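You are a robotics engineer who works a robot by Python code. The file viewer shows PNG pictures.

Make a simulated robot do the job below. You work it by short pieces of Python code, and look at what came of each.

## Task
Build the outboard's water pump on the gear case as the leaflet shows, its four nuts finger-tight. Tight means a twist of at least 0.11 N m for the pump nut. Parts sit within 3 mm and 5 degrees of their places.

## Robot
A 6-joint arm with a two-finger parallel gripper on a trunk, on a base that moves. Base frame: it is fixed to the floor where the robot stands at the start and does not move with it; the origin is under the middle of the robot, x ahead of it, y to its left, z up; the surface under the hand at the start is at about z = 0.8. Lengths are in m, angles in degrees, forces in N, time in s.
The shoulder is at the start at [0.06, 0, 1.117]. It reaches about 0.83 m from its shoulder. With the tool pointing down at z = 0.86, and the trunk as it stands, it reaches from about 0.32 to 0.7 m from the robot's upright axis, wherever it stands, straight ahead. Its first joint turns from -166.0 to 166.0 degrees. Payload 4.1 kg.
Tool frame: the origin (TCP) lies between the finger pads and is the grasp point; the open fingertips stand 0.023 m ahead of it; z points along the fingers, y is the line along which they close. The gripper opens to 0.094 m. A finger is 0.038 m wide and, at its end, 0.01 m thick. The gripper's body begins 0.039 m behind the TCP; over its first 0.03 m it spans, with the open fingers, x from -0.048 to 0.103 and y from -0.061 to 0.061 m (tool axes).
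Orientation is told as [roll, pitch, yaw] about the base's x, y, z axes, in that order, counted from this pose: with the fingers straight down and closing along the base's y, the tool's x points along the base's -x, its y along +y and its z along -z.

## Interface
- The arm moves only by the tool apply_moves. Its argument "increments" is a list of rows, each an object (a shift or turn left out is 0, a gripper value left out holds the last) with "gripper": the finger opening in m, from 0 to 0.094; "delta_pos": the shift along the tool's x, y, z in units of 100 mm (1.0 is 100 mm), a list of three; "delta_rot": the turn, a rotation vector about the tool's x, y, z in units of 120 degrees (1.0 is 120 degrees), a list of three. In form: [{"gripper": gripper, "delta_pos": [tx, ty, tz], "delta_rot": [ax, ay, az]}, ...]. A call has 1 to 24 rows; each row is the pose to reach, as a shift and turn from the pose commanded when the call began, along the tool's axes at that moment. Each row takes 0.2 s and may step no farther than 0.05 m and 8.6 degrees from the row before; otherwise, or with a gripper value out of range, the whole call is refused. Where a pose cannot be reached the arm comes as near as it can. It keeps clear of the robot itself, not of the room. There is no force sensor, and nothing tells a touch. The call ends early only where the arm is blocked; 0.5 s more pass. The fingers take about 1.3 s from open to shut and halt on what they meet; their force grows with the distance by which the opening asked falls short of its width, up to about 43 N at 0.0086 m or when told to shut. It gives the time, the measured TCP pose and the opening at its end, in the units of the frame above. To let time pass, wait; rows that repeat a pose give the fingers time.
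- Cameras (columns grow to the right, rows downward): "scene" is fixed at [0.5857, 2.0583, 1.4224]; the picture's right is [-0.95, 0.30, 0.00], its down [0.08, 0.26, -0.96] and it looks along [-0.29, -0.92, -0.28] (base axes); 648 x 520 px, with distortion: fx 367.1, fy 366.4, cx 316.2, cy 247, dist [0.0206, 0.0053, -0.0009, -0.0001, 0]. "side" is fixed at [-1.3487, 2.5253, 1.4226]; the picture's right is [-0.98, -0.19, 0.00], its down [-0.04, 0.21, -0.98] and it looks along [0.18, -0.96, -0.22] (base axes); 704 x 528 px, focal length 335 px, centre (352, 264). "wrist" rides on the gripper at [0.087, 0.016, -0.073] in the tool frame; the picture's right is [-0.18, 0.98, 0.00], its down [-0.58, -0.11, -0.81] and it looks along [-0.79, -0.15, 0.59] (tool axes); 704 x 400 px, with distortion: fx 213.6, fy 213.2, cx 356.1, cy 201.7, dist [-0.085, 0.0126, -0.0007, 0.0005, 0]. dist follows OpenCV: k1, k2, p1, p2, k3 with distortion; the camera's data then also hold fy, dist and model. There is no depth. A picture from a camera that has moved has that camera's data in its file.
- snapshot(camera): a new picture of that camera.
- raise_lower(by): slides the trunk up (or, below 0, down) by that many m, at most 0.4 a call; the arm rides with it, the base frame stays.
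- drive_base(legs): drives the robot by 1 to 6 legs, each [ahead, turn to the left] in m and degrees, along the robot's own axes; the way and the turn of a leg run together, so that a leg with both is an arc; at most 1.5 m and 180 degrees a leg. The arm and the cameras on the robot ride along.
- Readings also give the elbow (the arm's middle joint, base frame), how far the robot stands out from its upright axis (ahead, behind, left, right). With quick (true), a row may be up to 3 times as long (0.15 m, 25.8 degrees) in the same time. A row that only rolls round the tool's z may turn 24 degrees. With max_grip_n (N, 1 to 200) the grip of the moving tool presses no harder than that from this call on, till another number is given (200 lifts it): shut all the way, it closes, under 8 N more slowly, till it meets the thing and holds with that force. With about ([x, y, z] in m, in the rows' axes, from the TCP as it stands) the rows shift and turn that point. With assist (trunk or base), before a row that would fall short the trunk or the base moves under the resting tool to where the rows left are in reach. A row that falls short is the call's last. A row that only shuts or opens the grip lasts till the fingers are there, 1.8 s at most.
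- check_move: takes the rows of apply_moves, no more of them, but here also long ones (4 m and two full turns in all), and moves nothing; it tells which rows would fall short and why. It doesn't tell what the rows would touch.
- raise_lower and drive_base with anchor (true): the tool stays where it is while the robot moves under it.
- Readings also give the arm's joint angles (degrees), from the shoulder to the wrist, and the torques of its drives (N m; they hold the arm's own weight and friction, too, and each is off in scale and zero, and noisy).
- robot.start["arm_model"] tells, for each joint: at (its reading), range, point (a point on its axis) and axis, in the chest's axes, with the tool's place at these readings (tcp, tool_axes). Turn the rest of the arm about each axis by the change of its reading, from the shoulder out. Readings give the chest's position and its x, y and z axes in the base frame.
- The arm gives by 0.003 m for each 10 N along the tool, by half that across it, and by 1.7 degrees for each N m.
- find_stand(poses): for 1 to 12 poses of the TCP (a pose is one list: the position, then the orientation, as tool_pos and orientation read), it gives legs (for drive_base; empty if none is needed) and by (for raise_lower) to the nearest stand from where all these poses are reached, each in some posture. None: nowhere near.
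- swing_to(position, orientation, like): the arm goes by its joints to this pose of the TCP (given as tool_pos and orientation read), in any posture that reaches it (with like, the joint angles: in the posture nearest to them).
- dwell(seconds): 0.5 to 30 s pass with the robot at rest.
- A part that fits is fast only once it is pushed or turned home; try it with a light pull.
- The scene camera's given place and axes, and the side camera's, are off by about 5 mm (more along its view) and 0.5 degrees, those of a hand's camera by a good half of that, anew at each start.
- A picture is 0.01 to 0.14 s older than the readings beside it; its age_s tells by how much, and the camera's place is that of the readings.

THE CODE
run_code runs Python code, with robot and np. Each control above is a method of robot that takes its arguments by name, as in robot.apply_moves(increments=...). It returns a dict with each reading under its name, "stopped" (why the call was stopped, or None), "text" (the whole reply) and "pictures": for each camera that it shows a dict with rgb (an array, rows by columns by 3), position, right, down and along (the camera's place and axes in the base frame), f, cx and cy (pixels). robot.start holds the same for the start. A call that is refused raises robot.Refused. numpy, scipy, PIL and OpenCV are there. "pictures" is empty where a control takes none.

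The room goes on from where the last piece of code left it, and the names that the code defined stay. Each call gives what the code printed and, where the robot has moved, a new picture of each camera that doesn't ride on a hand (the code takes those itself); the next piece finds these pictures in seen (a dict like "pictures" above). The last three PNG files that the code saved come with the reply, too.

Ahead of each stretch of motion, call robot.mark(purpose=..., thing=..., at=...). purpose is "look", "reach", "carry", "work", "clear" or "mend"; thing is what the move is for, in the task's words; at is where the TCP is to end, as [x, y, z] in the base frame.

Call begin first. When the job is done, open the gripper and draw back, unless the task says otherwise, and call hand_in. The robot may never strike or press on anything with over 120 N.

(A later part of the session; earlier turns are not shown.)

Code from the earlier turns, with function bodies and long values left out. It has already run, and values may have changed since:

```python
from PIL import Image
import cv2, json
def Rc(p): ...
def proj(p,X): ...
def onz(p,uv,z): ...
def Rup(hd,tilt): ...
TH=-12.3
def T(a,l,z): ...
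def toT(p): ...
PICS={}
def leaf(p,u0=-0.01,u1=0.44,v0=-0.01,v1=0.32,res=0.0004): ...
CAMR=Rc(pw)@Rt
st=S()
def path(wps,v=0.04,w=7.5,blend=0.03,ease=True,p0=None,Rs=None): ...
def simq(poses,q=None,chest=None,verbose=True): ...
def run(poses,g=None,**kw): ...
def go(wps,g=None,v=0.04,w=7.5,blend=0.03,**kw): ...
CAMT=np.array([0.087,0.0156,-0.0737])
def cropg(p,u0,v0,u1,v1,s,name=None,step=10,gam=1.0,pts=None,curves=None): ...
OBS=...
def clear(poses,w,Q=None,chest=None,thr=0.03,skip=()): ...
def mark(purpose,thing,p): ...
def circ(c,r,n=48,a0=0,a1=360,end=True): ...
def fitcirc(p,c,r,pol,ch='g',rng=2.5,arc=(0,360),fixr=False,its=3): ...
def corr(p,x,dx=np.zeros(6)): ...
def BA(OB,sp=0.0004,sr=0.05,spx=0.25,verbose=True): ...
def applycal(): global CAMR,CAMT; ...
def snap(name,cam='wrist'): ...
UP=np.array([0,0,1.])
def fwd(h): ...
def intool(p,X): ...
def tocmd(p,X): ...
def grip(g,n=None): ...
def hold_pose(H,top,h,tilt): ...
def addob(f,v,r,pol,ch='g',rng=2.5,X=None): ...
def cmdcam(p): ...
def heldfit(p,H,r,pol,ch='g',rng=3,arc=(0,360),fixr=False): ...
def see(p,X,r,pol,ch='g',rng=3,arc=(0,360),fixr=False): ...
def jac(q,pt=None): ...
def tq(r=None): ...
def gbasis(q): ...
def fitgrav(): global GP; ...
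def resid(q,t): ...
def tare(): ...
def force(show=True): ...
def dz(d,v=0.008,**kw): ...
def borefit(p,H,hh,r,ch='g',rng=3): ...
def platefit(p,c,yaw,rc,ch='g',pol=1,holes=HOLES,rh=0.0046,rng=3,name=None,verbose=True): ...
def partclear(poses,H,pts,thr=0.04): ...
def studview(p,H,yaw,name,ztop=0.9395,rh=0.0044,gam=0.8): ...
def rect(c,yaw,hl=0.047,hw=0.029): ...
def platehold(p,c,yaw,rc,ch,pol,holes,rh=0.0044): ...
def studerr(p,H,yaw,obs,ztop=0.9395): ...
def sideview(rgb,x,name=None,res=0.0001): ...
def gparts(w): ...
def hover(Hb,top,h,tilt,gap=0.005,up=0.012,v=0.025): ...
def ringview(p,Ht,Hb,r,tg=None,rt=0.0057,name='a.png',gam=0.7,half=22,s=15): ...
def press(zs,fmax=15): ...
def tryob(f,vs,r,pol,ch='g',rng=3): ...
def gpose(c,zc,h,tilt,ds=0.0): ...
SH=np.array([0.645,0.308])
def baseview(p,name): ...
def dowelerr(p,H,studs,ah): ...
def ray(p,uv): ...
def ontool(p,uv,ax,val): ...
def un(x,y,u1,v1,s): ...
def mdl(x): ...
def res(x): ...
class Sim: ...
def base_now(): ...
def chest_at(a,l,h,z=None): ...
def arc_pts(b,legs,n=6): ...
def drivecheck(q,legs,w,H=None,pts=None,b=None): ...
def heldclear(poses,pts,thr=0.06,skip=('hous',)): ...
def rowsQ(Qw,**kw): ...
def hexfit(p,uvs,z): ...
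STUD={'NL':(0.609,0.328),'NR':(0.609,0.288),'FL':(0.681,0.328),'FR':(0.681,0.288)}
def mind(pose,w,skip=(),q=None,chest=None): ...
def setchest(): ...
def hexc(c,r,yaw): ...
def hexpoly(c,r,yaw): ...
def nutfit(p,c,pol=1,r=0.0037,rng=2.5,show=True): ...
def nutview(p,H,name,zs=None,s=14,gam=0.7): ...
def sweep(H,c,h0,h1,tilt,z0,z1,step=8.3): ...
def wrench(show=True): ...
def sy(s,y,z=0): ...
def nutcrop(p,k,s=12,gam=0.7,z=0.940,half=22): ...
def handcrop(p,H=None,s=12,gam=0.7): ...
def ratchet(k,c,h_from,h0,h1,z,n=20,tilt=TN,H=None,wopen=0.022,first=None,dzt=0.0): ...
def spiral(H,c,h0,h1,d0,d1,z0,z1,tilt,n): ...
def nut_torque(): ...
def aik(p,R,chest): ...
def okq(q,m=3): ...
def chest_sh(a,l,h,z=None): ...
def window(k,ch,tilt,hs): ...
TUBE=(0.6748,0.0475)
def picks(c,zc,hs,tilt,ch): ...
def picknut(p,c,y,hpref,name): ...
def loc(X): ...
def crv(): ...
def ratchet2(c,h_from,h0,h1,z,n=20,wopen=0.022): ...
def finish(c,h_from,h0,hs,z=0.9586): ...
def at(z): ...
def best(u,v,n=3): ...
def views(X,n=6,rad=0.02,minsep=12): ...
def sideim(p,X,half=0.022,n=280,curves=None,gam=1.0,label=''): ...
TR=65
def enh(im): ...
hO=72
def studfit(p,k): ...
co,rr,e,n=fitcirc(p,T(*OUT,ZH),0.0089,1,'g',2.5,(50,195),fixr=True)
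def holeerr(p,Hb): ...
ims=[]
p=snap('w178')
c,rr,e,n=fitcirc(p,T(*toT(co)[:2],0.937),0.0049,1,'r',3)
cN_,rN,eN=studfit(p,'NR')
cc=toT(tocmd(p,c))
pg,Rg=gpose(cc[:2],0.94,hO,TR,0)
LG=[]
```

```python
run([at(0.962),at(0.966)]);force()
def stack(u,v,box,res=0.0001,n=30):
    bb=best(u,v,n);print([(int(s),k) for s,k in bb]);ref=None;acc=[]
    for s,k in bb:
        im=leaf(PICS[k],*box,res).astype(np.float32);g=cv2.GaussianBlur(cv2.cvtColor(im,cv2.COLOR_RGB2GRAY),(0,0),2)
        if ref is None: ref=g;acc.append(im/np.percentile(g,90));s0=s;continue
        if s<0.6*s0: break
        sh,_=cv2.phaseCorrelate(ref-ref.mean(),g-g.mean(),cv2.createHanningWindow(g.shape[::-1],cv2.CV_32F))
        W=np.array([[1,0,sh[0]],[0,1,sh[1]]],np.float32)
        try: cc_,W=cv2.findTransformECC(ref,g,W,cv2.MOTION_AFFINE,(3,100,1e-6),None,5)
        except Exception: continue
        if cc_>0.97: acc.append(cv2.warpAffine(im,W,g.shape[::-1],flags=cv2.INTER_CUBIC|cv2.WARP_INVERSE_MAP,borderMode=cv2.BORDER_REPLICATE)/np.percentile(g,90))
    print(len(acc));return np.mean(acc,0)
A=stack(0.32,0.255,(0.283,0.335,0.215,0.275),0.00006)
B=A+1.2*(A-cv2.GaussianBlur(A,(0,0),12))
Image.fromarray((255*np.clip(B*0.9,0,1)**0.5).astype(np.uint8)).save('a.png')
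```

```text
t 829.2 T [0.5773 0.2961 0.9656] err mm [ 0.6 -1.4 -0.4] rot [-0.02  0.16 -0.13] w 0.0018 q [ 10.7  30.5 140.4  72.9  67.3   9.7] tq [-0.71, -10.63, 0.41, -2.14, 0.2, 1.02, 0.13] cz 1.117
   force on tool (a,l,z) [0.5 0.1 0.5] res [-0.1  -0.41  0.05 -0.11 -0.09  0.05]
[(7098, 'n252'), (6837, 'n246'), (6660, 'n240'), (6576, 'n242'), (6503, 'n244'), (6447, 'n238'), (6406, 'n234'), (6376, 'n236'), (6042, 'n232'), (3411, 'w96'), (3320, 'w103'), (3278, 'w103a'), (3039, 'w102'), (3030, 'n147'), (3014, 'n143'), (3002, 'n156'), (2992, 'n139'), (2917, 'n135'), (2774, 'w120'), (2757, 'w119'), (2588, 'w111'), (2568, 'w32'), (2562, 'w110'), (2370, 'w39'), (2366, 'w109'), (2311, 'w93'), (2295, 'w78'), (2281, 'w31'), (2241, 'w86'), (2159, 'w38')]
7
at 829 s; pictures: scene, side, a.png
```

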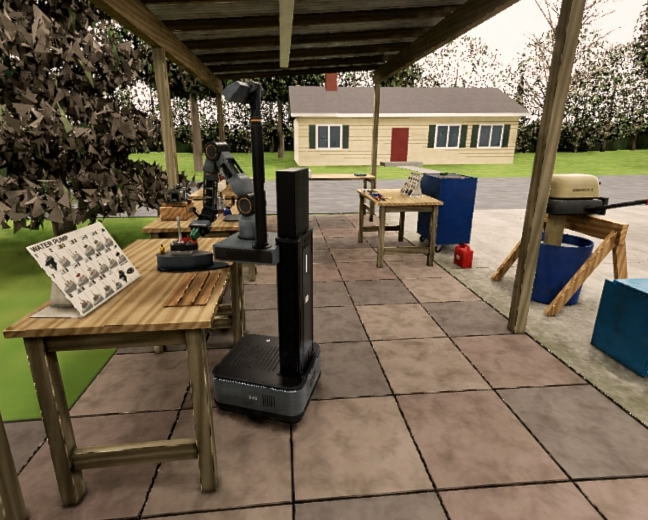

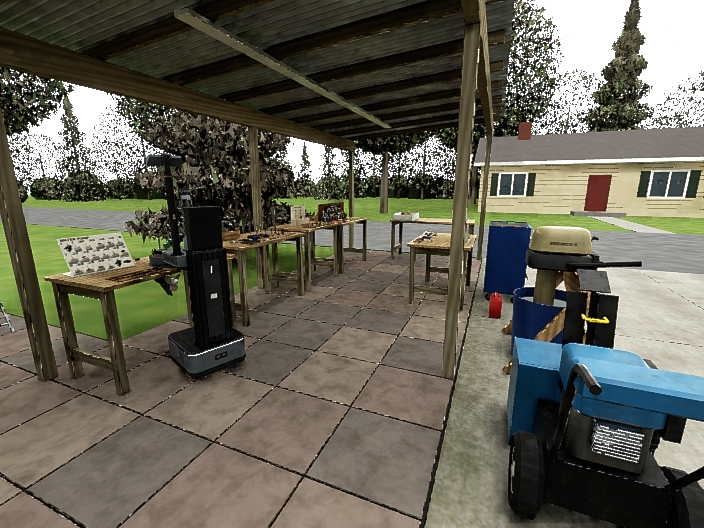

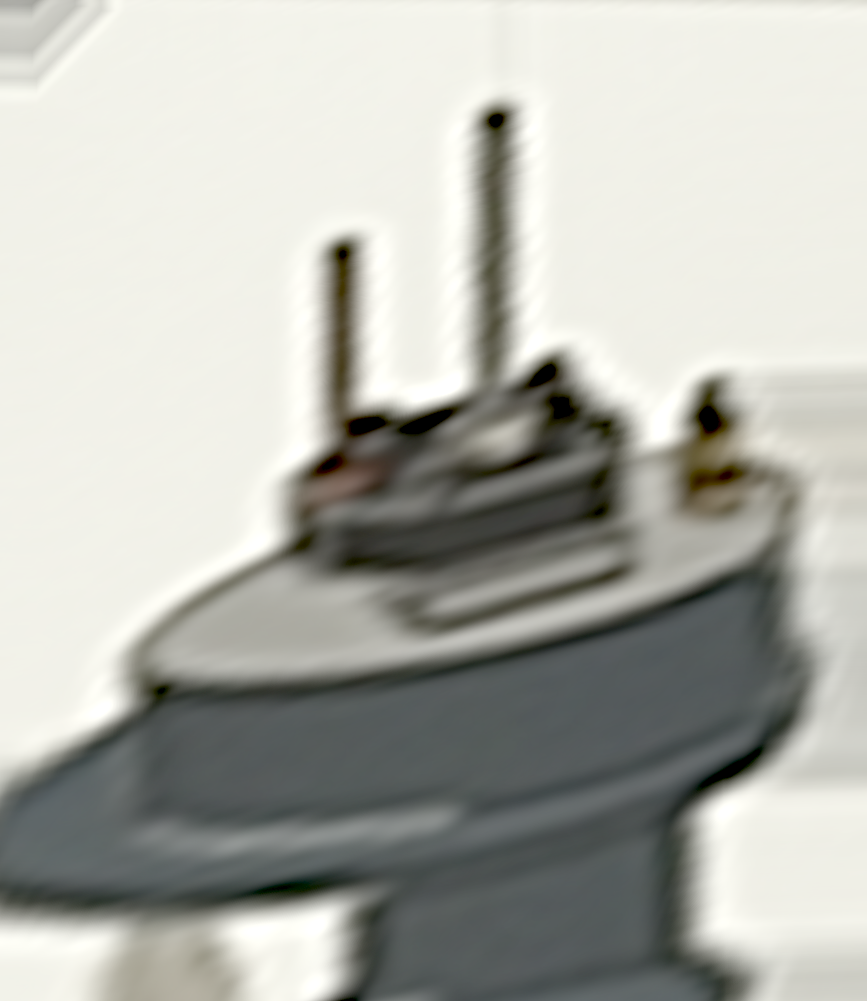

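```python
OBS.pop('org',None);OUT=(0.5812,0.3083);OBS['gro']=('c',*OUT,0.0087,0.937)
OBS['H']=('b',0.601,0.692,0.279,0.337,0.9268);OBS['Hn']=('b',0.567,0.601,0.29,0.326,0.9268)
X=T(*TUBE,0.905);vs=views(X,6,minsep=8)
Image.fromarray(np.vstack([np.hstack([sideim(PICS[k],T(*TUBE,0.902),half=0.016,n=230,label=k,curves=[circ(T(*TUBE,0.909),0.0045)[0]]) for z_,k,uv,d in vs]),np.hstack([sideim(PICS[k],T(*TUBE,0.815),half=0.016,n=230,label=k,curves=[circ(T(*TUBE,0.811),0.0045)[0]]) for z_,k,uv,d in vs])])).save('a.png')
def tpose(c,ztcp,h,d=0.006): return T(*c,ztcp)-fwd(h)*d,Rup(TH+h,TR)
for h in (50,60,72):
    po=tpose(TUBE,0.853,h);print(h,aik(*po,st.chest).round(),end=' ');clear([po],0.028,[aik(*po,st.chest)],thr=0.04)
```

```text
50 [32. 64. 93. 68. 72. 24.] clear: fing-tube 9.0@0, body-bin 10.4@0, body-tube 26.7@0, fing-table 27.5@0, body-table 36.7@0, fing-bin 39.6@0
60 [31. 66. 86. 60. 77. 26.] clear: body-bin 7.0@0, fing-tube 8.9@0, body-tube 26.8@0, fing-table 27.5@0, body-table 36.7@0, fing-bin 38.9@0
72 [29. 70. 77. 51. 85. 28.] clear: body-bin 7.0@0, fing-tube 8.9@0, body-tube 27.0@0, fing-table 27.5@0, body-table 36.7@0
at 829 s; pictures: a.png
```

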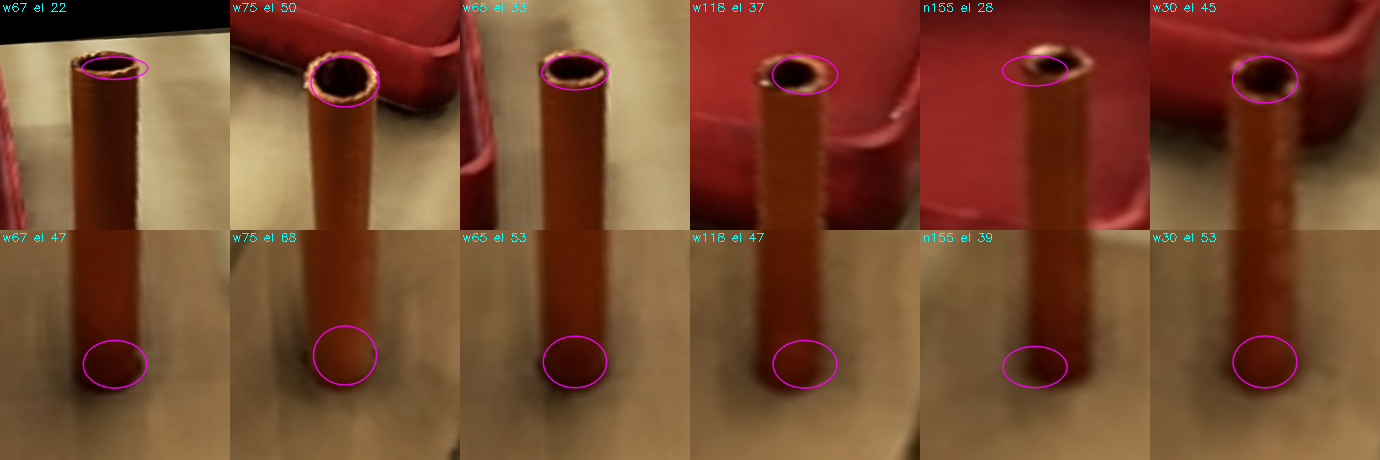

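```python
hT=55
ph,Rh=tpose(TUBE,0.948,hT)
PP=path([(st.p+T(0,-0.006,0.018),st.R),(T(0.62,0.18,0.985),Rup(TH+65,TR)),(ph+UP*0.012,Rh),(ph,Rh)],v=0.042,blend=0.015)+[(ph,Rh)]
Q,E=simq(PP);G=[0.002]+[0.028]*(len(PP)-1);clear(PP,G,Q,thr=0.03)
assert E.max()<1
mark('reach','copper tube',tpose(TUBE,0.855,hT)[0])
run(PP,g=G)
p=snap('w179')
c,rr,e,n=fitcirc(p,T(*TUBE,0.909),0.0036,1,'r',3);print(toT(c),rr,e,n)
u,v=np.round(proj(p,c)).astype(int)
Image.fromarray(cropg(p,u-25,v-20,u+35,v+45,12,step=0,curves=[circ(c,rr)[0],circ(c,0.0046)[0],circ(c-UP*0.098,0.0046)[0]])).save('a.png')
Image.fromarray(p['rgb']).save('b.png')
```

```text
n 10 maxerr 0.0 maxstep [4. 4. 7. 3. 2. 3.] min [12. 28. 97. 62. 68. 13.] max [ 32.  51. 140.  71.  78.  32.] end [32. 51. 97. 62. 78. 32.]
clear: fing-tube 14.7@9, fing-gro 16.3@0, fing-sNR 19.3@0, fing-NR 19.7@0, fing-Hn 26.5@0, fing-H 27.7@0
t 831.4 T [0.6721 0.0419 0.947 ] err mm [ 0.7 -0.6 -1. ] rot [ 0.07 -0.07  0.2 ] w 0.0278 q [31.8 50.9 96.4 62.2 78.1 31.7] tq [-0.63, -17.4, 0.3, -4.7, 0.78, 0.87, 0.03] cz 1.1172
[0.6755 0.0475 0.909 ] 0.004069918149139284 0.2537154021806819 36
at 831 s; pictures: scene, side, a.png, b.png
```

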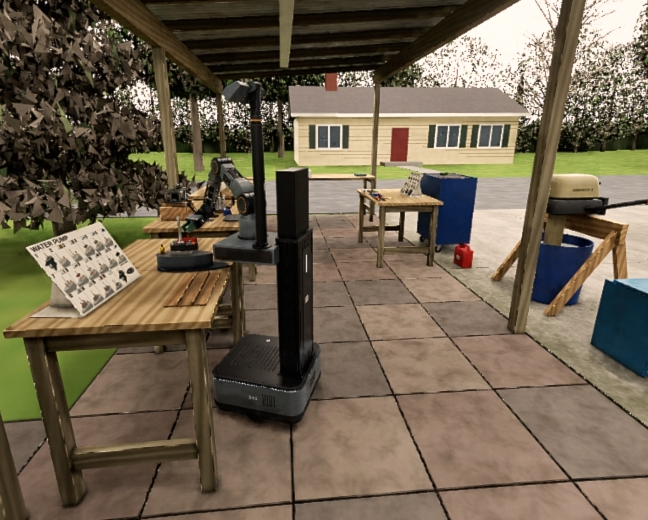

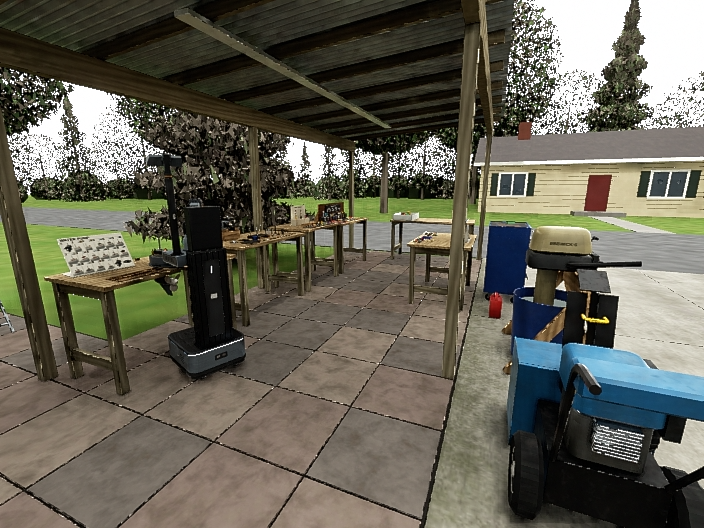

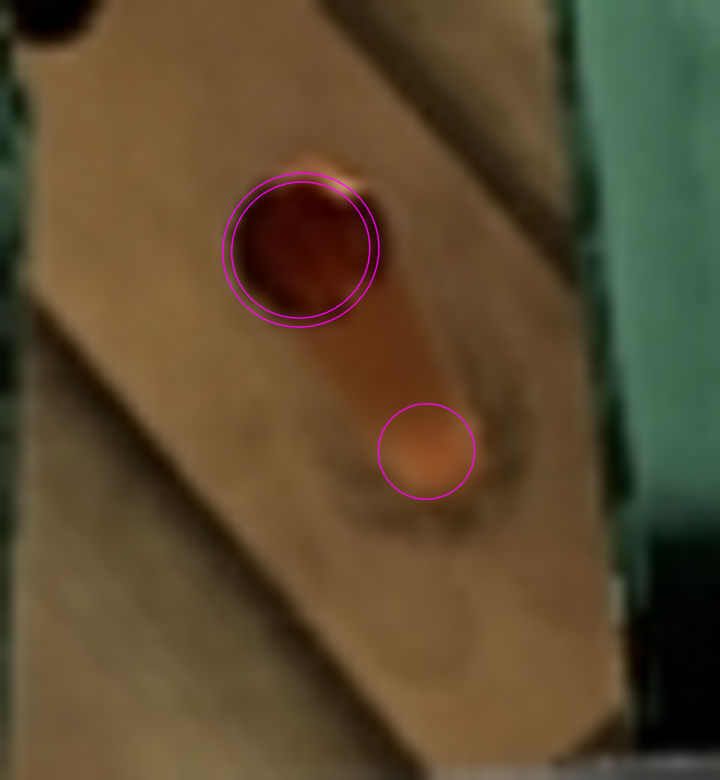

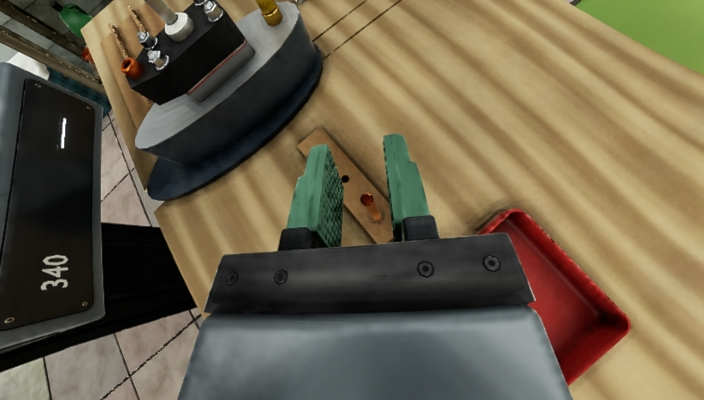

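```python
cT=c.copy();cc=toT(tocmd(p,cT));print(cc)
pg,Rg=tpose(cc[:2],0.855,hT)
cv=[circ(T(*OUT,0.9275),0.0087)[0],circ(T(*OUT,0.9365),0.0087)[0],circ(T(*SH,0.9275),0.0141)[0],circ(T(*SH,0.9355),0.0141)[0]]+[circ(T(*STUD[s],0.9275),0.00825)[0] for s in ('NR','FR')]
X=T(0.63,0.305,0.935)
Image.fromarray(np.vstack([sideim(p,X,half=0.07,n=1300,gam=0.7)[470:830],sideim(p,X,half=0.07,n=1300,gam=0.7,curves=cv)[470:830]])).save('b.png')
go([(pg,Rg)],v=0.025)
p=snap('w180')
Image.fromarray(cropg(p,310,90,420,240,6,step=10,curves=[circ(cT,0.0046)[0],circ(cT-UP*0.098,0.0046)[0]])).save('a.png')
```

```text
[0.6729 0.0482 0.9097]
t 832.8 T [0.6706 0.0417 0.8548] err mm [ 1.1 -1.6 -0.2] rot [ 0.04 -0.1   0.11] w 0.0278 q [32.1 64.9 89.4 63.5 75.  25.3] tq [-0.77, -18.4, 0.51, -3.99, 0.64, 0.9, 0.03] cz 1.1172
at 833 s; pictures: scene, side, b.png, a.png
```

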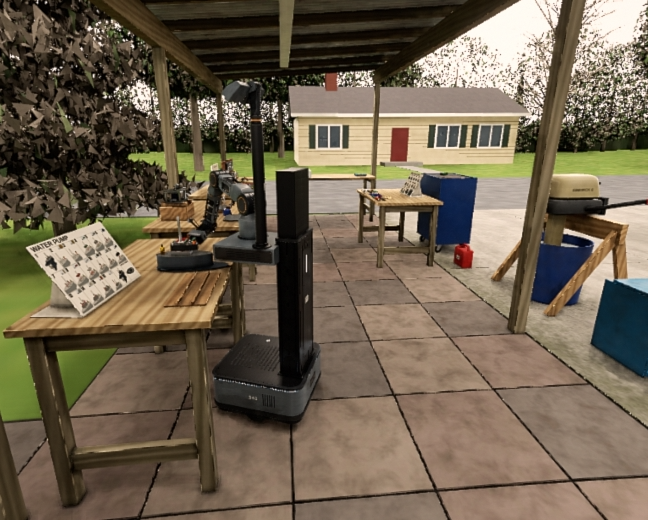

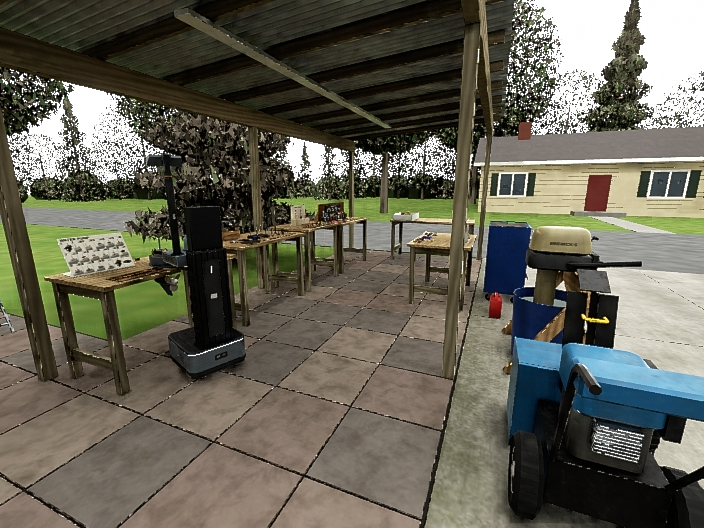

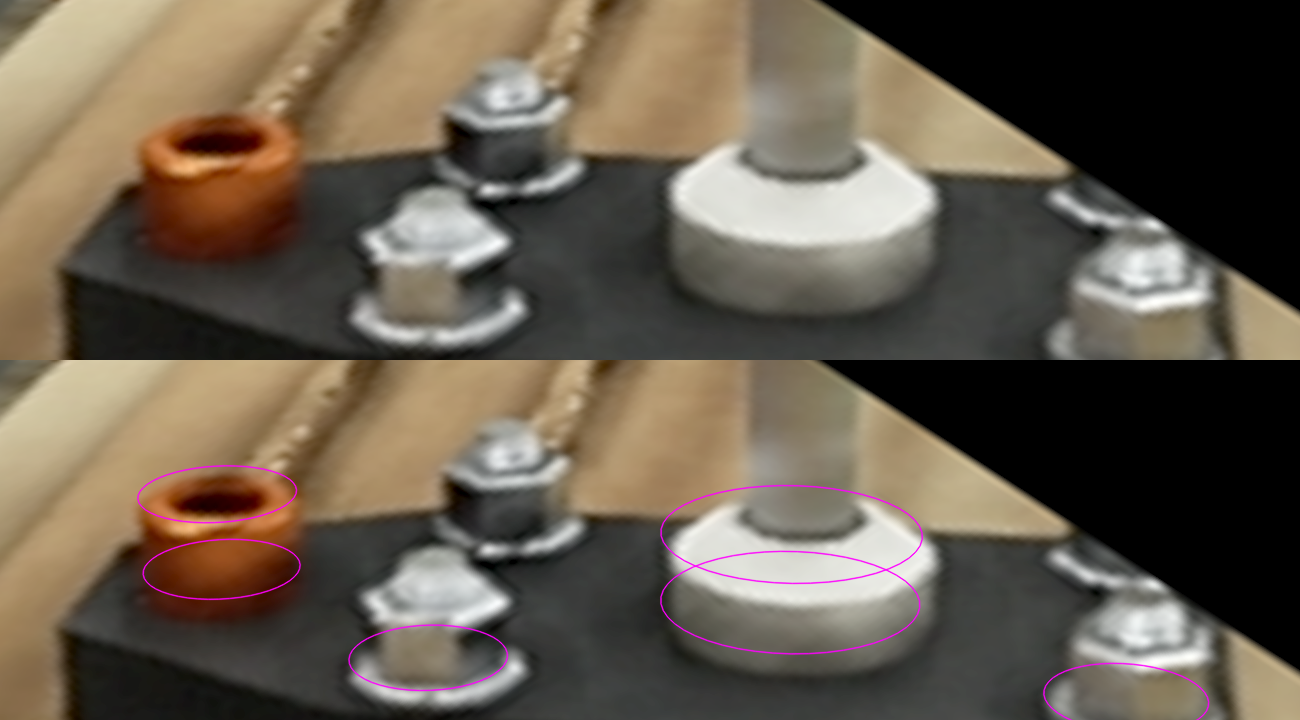

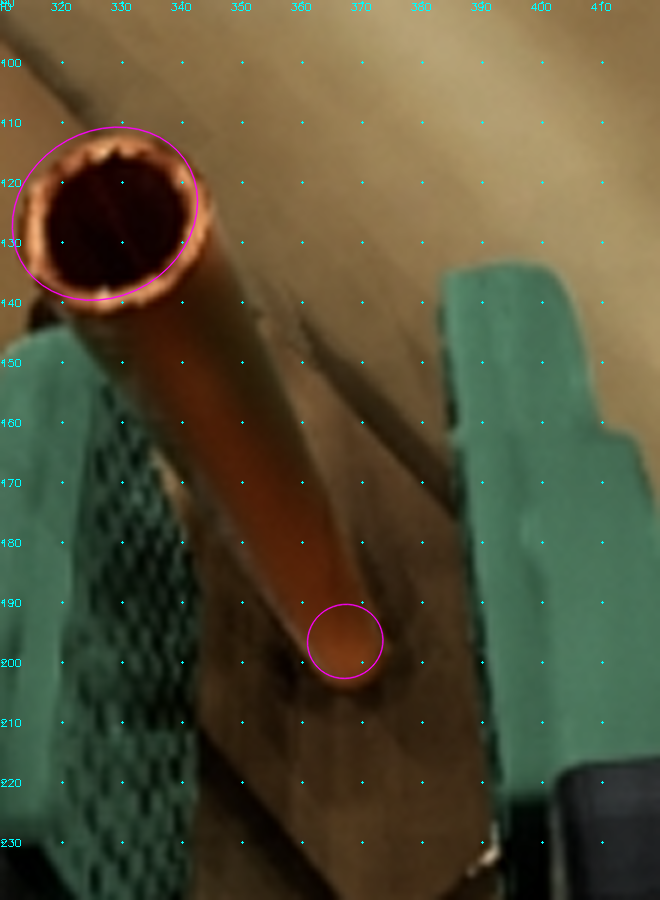

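```python
c,rr,e,n=fitcirc(p,onz(p,np.array([328.8,126.8]),0.909),0.0036,1,'r',3);print(toT(c),rr,e,n)
Htop=intool(p,c);upT=st.R.T@UP;Hax=Htop-upT*(Htop@upT);print(Htop*1000,Hax*1000,Htop@upT)
if abs(Hax[1])>0.0008:
    run([(st.p+st.R[:,1]*Hax[1]*0.8,st.R)])
    p=snap('w180b');c,rr,e,n=fitcirc(p,c,0.0036,1,'r',4);Htop=intool(p,c);print(Htop*1000,rr,e)
grip(0.0,24);force()
p=snap('w181');c,rr,e,n=fitcirc(p,c,0.0036,1,'r',4);Htop=intool(p,c);print(toT(c),Htop*1000,rr,e)
Image.fromarray(cropg(p,305,100,400,225,7,step=10,gam=0.7,curves=[circ(c,rr)[0],circ(c-UP*0.098,0.0046)[0]])).save('a.png')
```

```text
[0.6755 0.0466 0.909 ] 0.0036159086268765586 0.27505972206621054 48
[ 52.9135  -0.8737 -15.5867] [ 3.4806 -0.8737  7.4643] 0.054543158627159784
t 833.2 T [0.6698 0.0404 0.8542] err mm [ 0.8 -3.3 -0.8] rot [ 0.04 -0.23  0.13] w 0.0278 q [32.2 64.8 89.6 63.4 74.9 25.1] tq [-0.31, -18.13, 0.32, -4.06, 0.57, 0.96, 0.05] cz 1.1172
[ 52.8921  -0.4188 -15.5441] 0.0036772815589651278 0.2798346735410908
t 834.8 T [0.6711 0.0411 0.8553] err mm [ 2.2 -2.6  0.3] rot [ 0.04 -0.23  0.13] w 0.0081 q [32.2 64.6 89.7 63.4 74.9 25.2] tq [-0.58, -17.97, 0.44, -4.07, 0.59, 1.05, 0.09] cz 1.1172
   force on tool (a,l,z) [ 0.2 -0.  -0.2] res [ 0.03 -0.14  0.1  -0.01  0.03  0.01]
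[0.6755 0.0484 0.909 ] [ 52.2859  -0.3112 -13.3506] 0.003829622531714863 0.3749284106305162
at 835 s; pictures: scene, side, a.png
```

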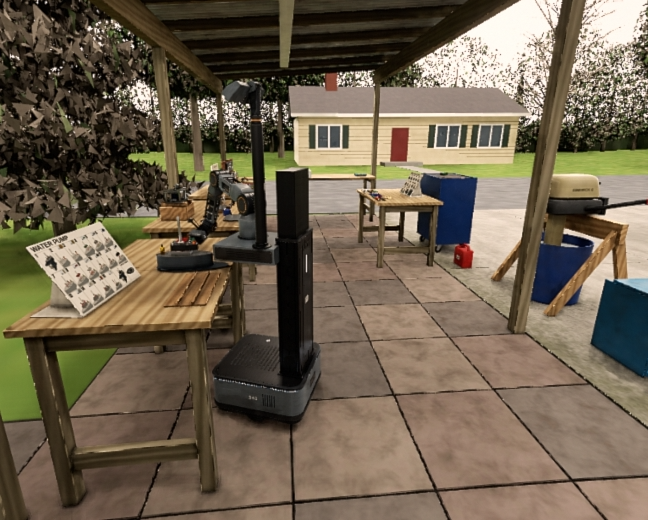

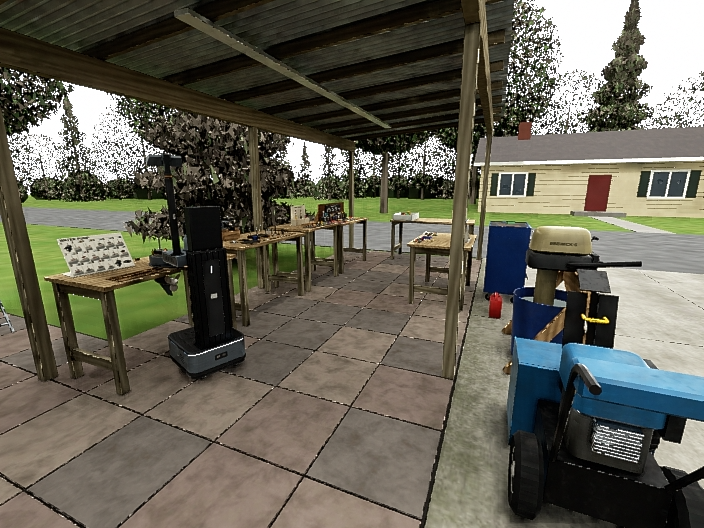

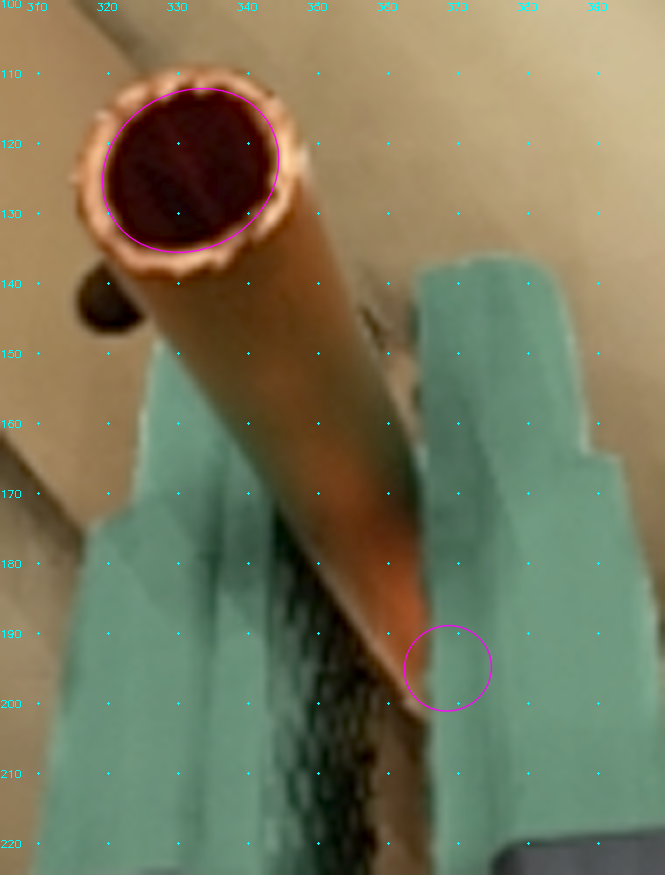

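```python
fT=st.R.T@fwd(hT);Hlow=fT*0.0082-upT*0.0555+np.array([0,-0.0002,0])
def marks(pp,show=True):
    o={}
    d=toT(T(*SH,0.93)-pp['position']);az=np.degrees(np.arctan2(d[1],d[0]))
    cs,rs,e,n=fitcirc(pp,T(*SH,0.9355),0.0141,-1,'g',3,(az+60,az+300));o['ring']=(cs,rs,e)
    for s in ('NR','NL','FR'):
        d=toT(T(*STUD[s],0.93)-pp['position']);a2=np.degrees(np.arctan2(d[1],d[0]))
        cf,rf,e,n=fitcirc(pp,T(*STUD[s],0.9282),0.00825,-1,'g',2.5,(a2+80,a2+280),fixr=True);o[s]=(cf,rf,e)
    if show: print({k:(toT(v[0])[:2].round(4).tolist(),round(v[2],2)) for k,v in o.items()})
    return o
M178=marks(PICS['w178']);M174=marks(PICS['w174'])
g178,rr,e,n=fitcirc(PICS['w178'],T(0.582,0.3088,0.9375),0.0086,-1,'r',2,(30,260));print(toT(g178),rr,e)
OBS.pop('tube',None)
p2,R2=hold_pose(Hlow,T(0.5807,0.3096,0.9375+0.005),hO,TR)
PP=[(st.p+UP*0.006,st.R),(st.p+UP*0.02,st.R)]+path([(st.p+UP*0.06+T(-0.003,0.008,0),st.R),(T(0.60,0.19,1.01),Rup(TH+67,TR)),(p2+UP*0.012-fwd(hO)*0.03,R2),(p2+UP*0.003,R2)],v=0.042,blend=0.015,p0=st.p+UP*0.02,ease=False)+[(p2,R2)]
Q,E=simq(PP);clear(PP,0.008,Q,thr=0.04);print(np.array([toT(a+b_@Hlow) for a,b_ in PP]))
assert E.max()<1
mark('carry','copper tube',p2-UP*0.017)
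run(PP);st.tare=np.zeros(6);force()
p=snap('w182');M=marks(p)
Image.fromarray(cropg(p,305,100,500,230,6,step=10,gam=0.7,curves=[circ(v[0],v[1])[0] for v in M.values()])).save('a.png')
```

```text
{'ring': ([0.6463, 0.3087], np.float64(0.17)), 'NR': ([0.6091, 0.2885], np.float64(0.18)), 'NL': ([0.6093, 0.3278], np.float64(0.19)), 'FR': ([0.6824, 0.2889], np.float64(0.21))}
{'ring': ([0.6456, 0.3081], np.float64(0.12)), 'NR': ([0.6096, 0.2883], np.float64(0.15)), 'NL': ([0.6097, 0.3282], np.float64(0.21)), 'FR': ([0.6814, 0.2885], np.float64(0.18))}
[0.5814 0.3089 0.9375] 0.008710738869232647 0.2644173689627669
n 12 maxerr 0.0 maxstep [7. 6. 7. 7. 3. 2.] min [ 9. 22. 91. 61. 69. 15.] max [ 32.  64. 142.  72.  76.  27.] end [  9.  23. 142.  72.  69.  15.]
clear: body-bin 15.2@0, fing-gro 34.5@11, fing-table 35.5@0, fing-sNL 36.4@11, fing-sNR 36.9@11, fing-NL 38.2@11, fing-NR 38.6@11
[[0.6735 0.0506 0.8055]
 [0.6735 0.0506 0.8195]
 [0.6698 0.0597 0.8552]
 [0.6574 0.0855 0.8779]
 [0.6432 0.1148 0.8979]
 [0.629  0.144  0.9179]
 [0.6148 0.1733 0.9379]
 [0.6008 0.2039 0.9536]
 [0.5873 0.2392 0.9545]
 [0.5749 0.2748 0.954 ]
 [0.5807 0.3096 0.9455]
 [0.5807 0.3096 0.9425]]
t 837.7 T [0.5784 0.2997 0.9998] err mm [ 0.1 -2.   1.8] rot [ 0.13 -0.17 -0.08] w 0.0082 q [ 10.2  23.2 142.   71.5  69.2  15.3] tq [-0.83, -9.11, 0.37, -3.26, 0.5, 1.1, 0.1] cz 1.1172
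   force on tool (a,l,z) [-0.8 -0.6  0.2] res [-0.22  0.12 -0.32  0.08  0.01  0.02]
{'ring': ([0.6462, 0.307], np.float64(0.14)), 'NR': ([0.6097, 0.2869], np.float64(0.21)), 'NL': ([0.6103, 0.3271], np.float64(0.08)), 'FR': ([0.6816, 0.2873], np.float64(0.31))}
at 838 s; pictures: scene, side, a.png
```

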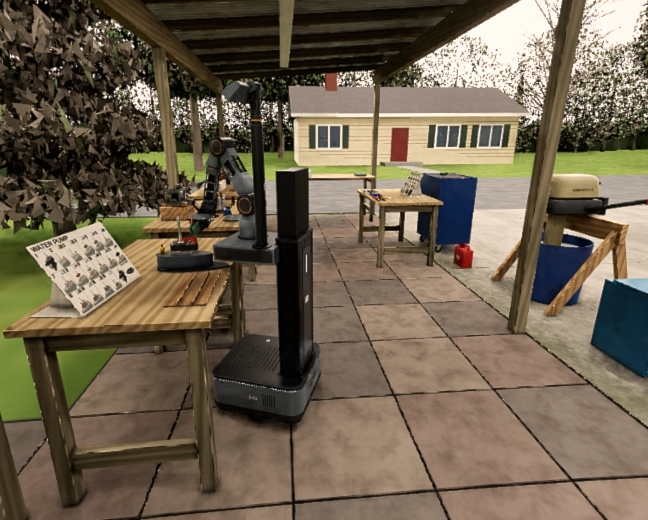

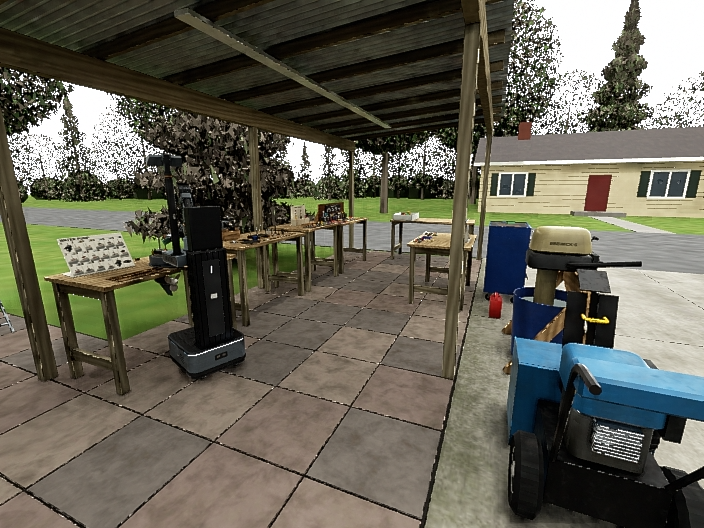

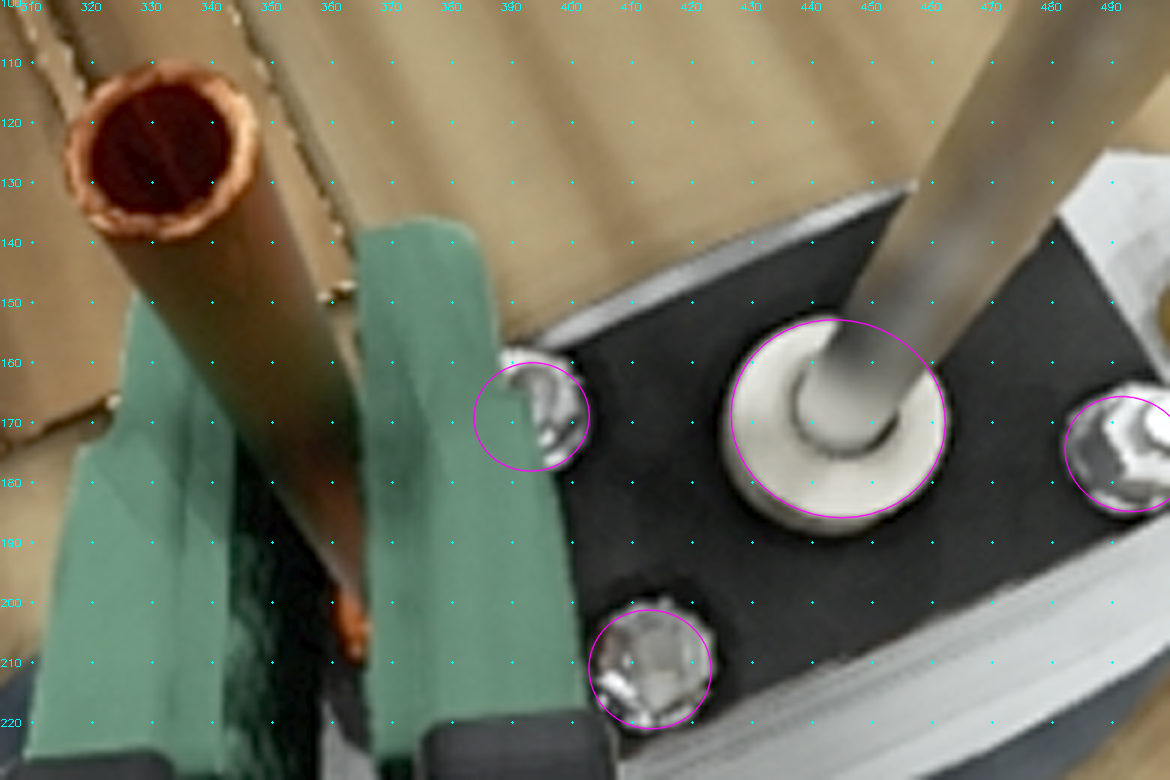

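```python
def tubeerr(p):
    M=marks(p);dl=np.mean([M[k][0]-M174[k][0] for k in ('ring','NR','FR')],0)
    g=T(0.5811,0.3083,0.9375)+dl
    lo=p['position']+(Hlow-CAMT)@CAMR.T@Rc(p)
    print('grommet',toT(g),'tube end',toT(lo),'err mm',toT(g-lo)*1000)
    a=cropg(p,348,180,388,220,16,step=5,gam=0.55,curves=[circ(g,0.0086)[0],circ(g,0.0049)[0],circ(lo,0.00465)[0]]);b_=cropg(p,348,180,388,220,16,step=0,gam=0.55)
    Image.fromarray(np.hstack([a,b_])).save('a.png');return g,lo
g,lo=tubeerr(p)
for k in ('w180b','w181','w182'):
    pp=PICS[k];q=cmdcam(pp);c,rr,e,n=fitcirc(q,pp['cp']+pp['cR']@(fT*0.009+upT*0.0545),0.0036,1,'r',4);Hh=pp['cR'].T@(c-pp['cp']);print(k,round(Hh@fT*1000,2),round(Hh[1]*1000,2),round(rr*1000,2))
```

```text
{'ring': ([0.6462, 0.307], np.float64(0.14)), 'NR': ([0.6097, 0.2869], np.float64(0.21)), 'NL': ([0.6103, 0.3271], np.float64(0.08)), 'FR': ([0.6816, 0.2873], np.float64(0.31))}
grommet [0.5814 0.3071 0.9375] tube end [0.5815 0.3066 0.9438] err mm [-0.0333  0.482  -6.2854]
w180b 8.27 -0.42 3.68
w181 9.05 0.07 3.73
w182 8.78 -0.06 3.64
at 838 s; pictures: a.png
```

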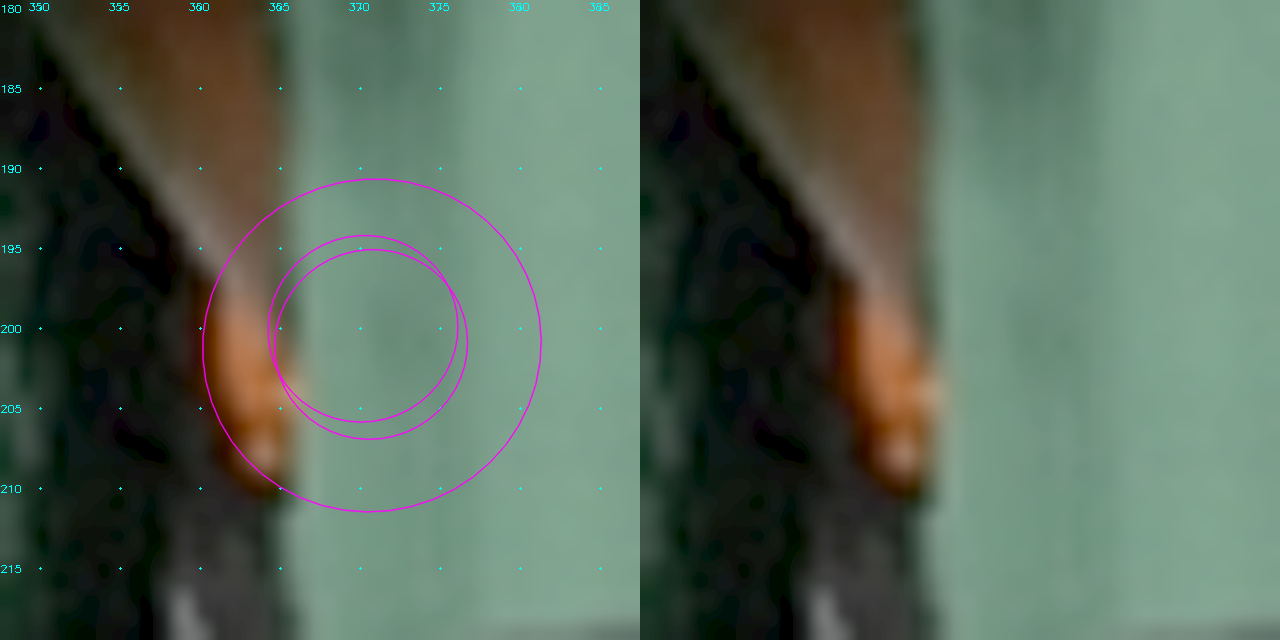

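```python
p0=st.p+T(0,0.0003,0);zt=st.p[2];LG=[]
run([at(zt-0.003),at(zt-0.0055),at(zt-0.008)]);F=force();LG.append((st.p[2],st.mp[2],F[2]))
if F[2]<3:
    run([at(zt-0.010),at(zt-0.012)]);F=force();LG.append((st.p[2],st.mp[2],F[2]))
p=snap('w183');g,lo=tubeerr(p);print(np.round(LG,4))
```

```text
t 838.8 T [0.5793 0.3001 0.9907] err mm [ 0.9 -1.9  0.7] rot [ 0.13 -0.17 -0.18] w 0.0082 q [ 10.   25.2 141.7  72.3  68.6  13.7] tq [-0.65, -8.99, 0.41, -3.04, 0.45, 0.97, 0.04] cz 1.1172
   force on tool (a,l,z) [-0.7 -0.1  0.9] res [-0.04  0.52 -0.31  0.07 -0.13 -0.04]
t 839.7 T [0.5793 0.3013 0.9868] err mm [ 0.9 -0.7  0.8] rot [ 0.    0.39 -0.08] w 0.0082 q [  9.7  25.9 141.4  72.4  68.   13.7] tq [-0.9, -9.49, 0.37, -3.03, 0.42, 1.07, 0.04] cz 1.117
   force on tool (a,l,z) [-0.7 -0.7  0.5] res [-0.29  0.14 -0.35  0.04 -0.03 -0.04]
{'ring': ([0.646, 0.3074], np.float64(0.09)), 'NR': ([0.6109, 0.2893], np.float64(0.44)), 'NL': ([0.6104, 0.3276], np.float64(0.27)), 'FR': ([0.6818, 0.2877], np.float64(0.19))}
grommet [0.5818 0.3081 0.9375] tube end [0.5826 0.3079 0.9304] err mm [-0.7182  0.2097  7.1407]
[[0.99   0.9907 0.8791]
 [0.986  0.9868 0.4899]]
at 840 s; pictures: scene, side, a.png
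```

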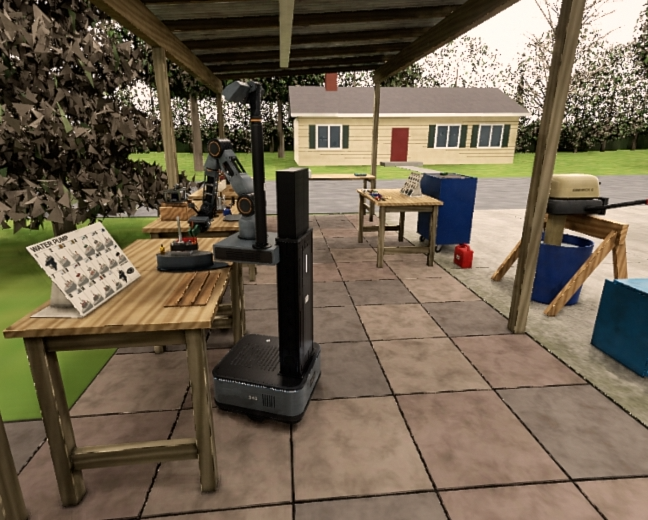

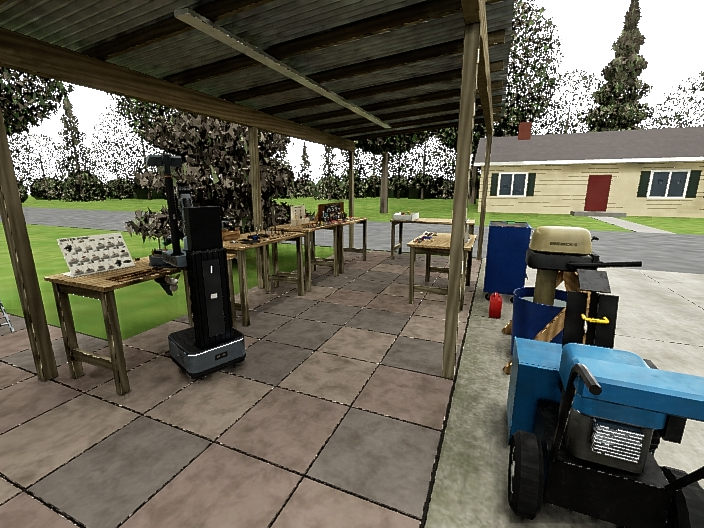

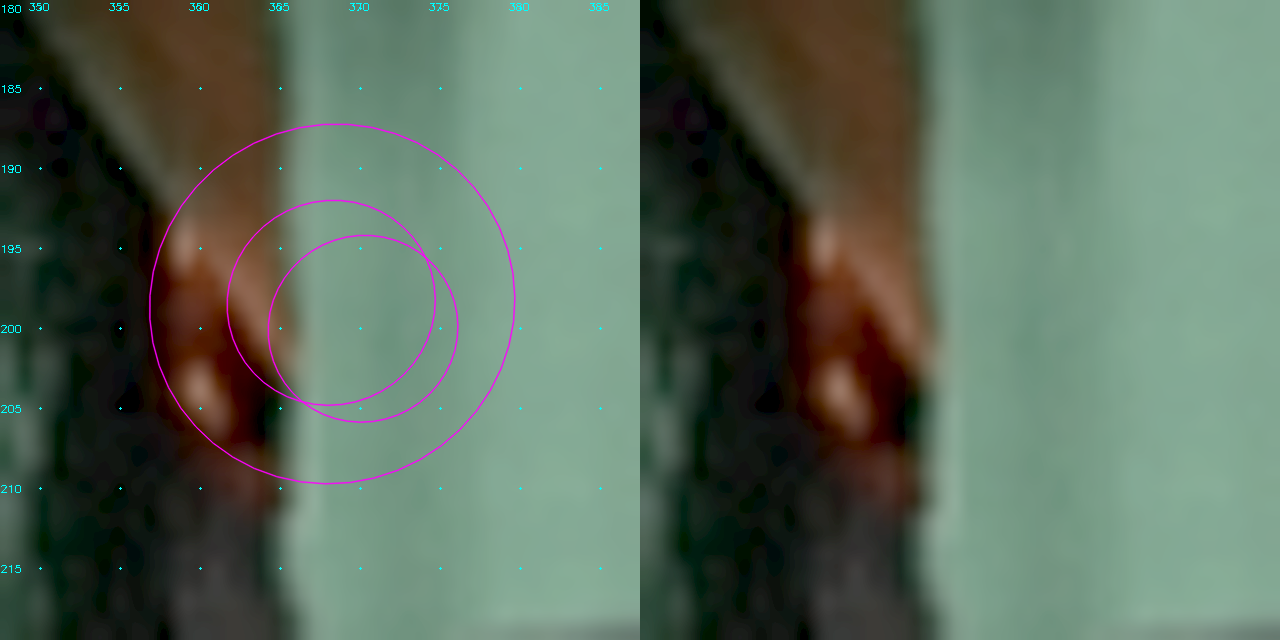

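```python
p0=st.p+T(-0.0003,-0.0002,0);mark('work','copper tube',at(0.977)[0]);LG=[]
for z_ in np.arange(0.9835,0.968,-0.0025):
    run([at(z_)]);F=force();LG.append((z_,st.mp[2],F[2]))
    if F[2]>14: break
print(np.round(LG,4))
p=snap('w184')
for k in ('w182','w183','w184'):
    pp=PICS[k];q=cmdcam(pp);c,rr,e,n=fitcirc(q,pp['cp']+pp['cR']@(fT*0.009+upT*0.0545),0.0036,1,'r',4);Hh=pp['cR'].T@(c-pp['cp']);print(k,round(Hh@fT*1000,2),round(Hh[1]*1000,2),round(rr*1000,2))
Image.fromarray(np.hstack([cropg(PICS[k],305,100,400,225,6,step=10,gam=0.6) for k in ('w183','w184')])).save('a.png')
```

```text
t 840.4 T [0.5796 0.301  0.9833] err mm [ 1.5 -0.9 -0.2] rot [-0.04  0.32 -0.16] w 0.0082 q [  9.8  26.4 141.3  72.5  68.   13.3] tq [-0.48, -9.69, 0.41, -2.87, 0.43, 1.1, 0.04] cz 1.1172
   force on tool (a,l,z) [-0.3  0.4 -0.2] res [ 0.13  0.   -0.24  0.06  0.   -0.04]
t 841.1 T [0.5798 0.3004 0.981 ] err mm [ 1.8 -1.4 -0. ] rot [-0.24  0.39 -0.15] w 0.0082 q [  9.8  27.  141.4  72.8  67.7  12.5] tq [-0.64, -9.8, 0.35, -2.46, 0.17, 1.11, 0.08] cz 1.1172
   force on tool (a,l,z) [ 1.1  0.3 -0.1] res [-0.03 -0.05  0.08 -0.18  0.01  0.  ]
t 841.7 T [0.5777 0.2996 0.9793] err mm [-0.3 -2.3  0.8] rot [-0.15  0.34 -0.15] w 0.0082 q [  9.8  27.6 141.3  72.9  67.6  12.1] tq [-0.93, -9.46, 0.45, -2.84, 0.43, 1.11, 0.04] cz 1.1172
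   force on tool (a,l,z) [-1.  -1.   0.5] res [-0.32  0.36 -0.37  0.08  0.01 -0.04]
t 842.2 T [0.5787 0.3    0.9758] err mm [ 0.6 -1.9 -0.2] rot [-0.13  0.37 -0.16] w 0.0082 q [  9.8  28.1 141.1  73.1  67.5  11.7] tq [-0.84, -9.57, 0.45, -2.69, 0.43, 1.06, 0.04] cz 1.1172
   force on tool (a,l,z) [-1.  -0.8  0.7] res [-0.23  0.33 -0.26  0.09 -0.05 -0.04]
t 842.9 T [0.5768 0.2996 0.9726] err mm [-1.2 -2.3 -0.9] rot [-0.13  0.37 -0.16] w 0.0082 q [ 10.   28.8 140.9  73.1  67.4  11.2] tq [-0.68, -9.85, 0.4, -2.67, 0.43, 1.06, 0.02] cz 1.1172
   force on tool (a,l,z) [-0.8 -0.2  0.4] res [-0.07  0.15 -0.31  0.1  -0.05 -0.06]
t 843.3 T [0.5783 0.3003 0.9715] err mm [ 0.2 -1.6  0.5] rot [-0.15  0.34 -0.15] w 0.0082 q [  9.9  29.3 140.8  73.3  67.3  10.8] tq [-0.6, -10.04, 0.49, -2.63, 0.34, 1.1, 0.06] cz 1.1172
   force on tool (a,l,z) [-0.2  0.2 -0.1] res [ 0.01  0.02 -0.32  0.02 -0.01 -0.02]
t 843.9 T [0.578  0.3002 0.9713] err mm [-0.  -1.6  2.8] rot [ 0.   0.  -0.2] w 0.0082 q [ 10.1  29.6 140.7  73.3  67.5  10.4] tq [-0.1, -7.69, 0.35, -2.31, 0.11, -0.31, 0.05] cz 1.1174
   force on tool (a,l,z) [0.3 1.8 8.2] res [ 0.51  2.41 -0.03 -0.21 -1.42 -0.03]
[[ 0.9835  0.9833 -0.2428]
 [ 0.981   0.981  -0.1263]
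 [ 0.9785  0.9793  0.456 ]
 [ 0.976   0.9758  0.6696]
 [ 0.9735  0.9726  0.3919]
 [ 0.971   0.9715 -0.053 ]
 [ 0.9685  0.9713  8.1968]]
w182 8.78 -0.06 3.64
w183 9.15 0.07 3.8
w184 9.04 -0.14 3.78
at 844 s; pictures: scene, side, a.png
```

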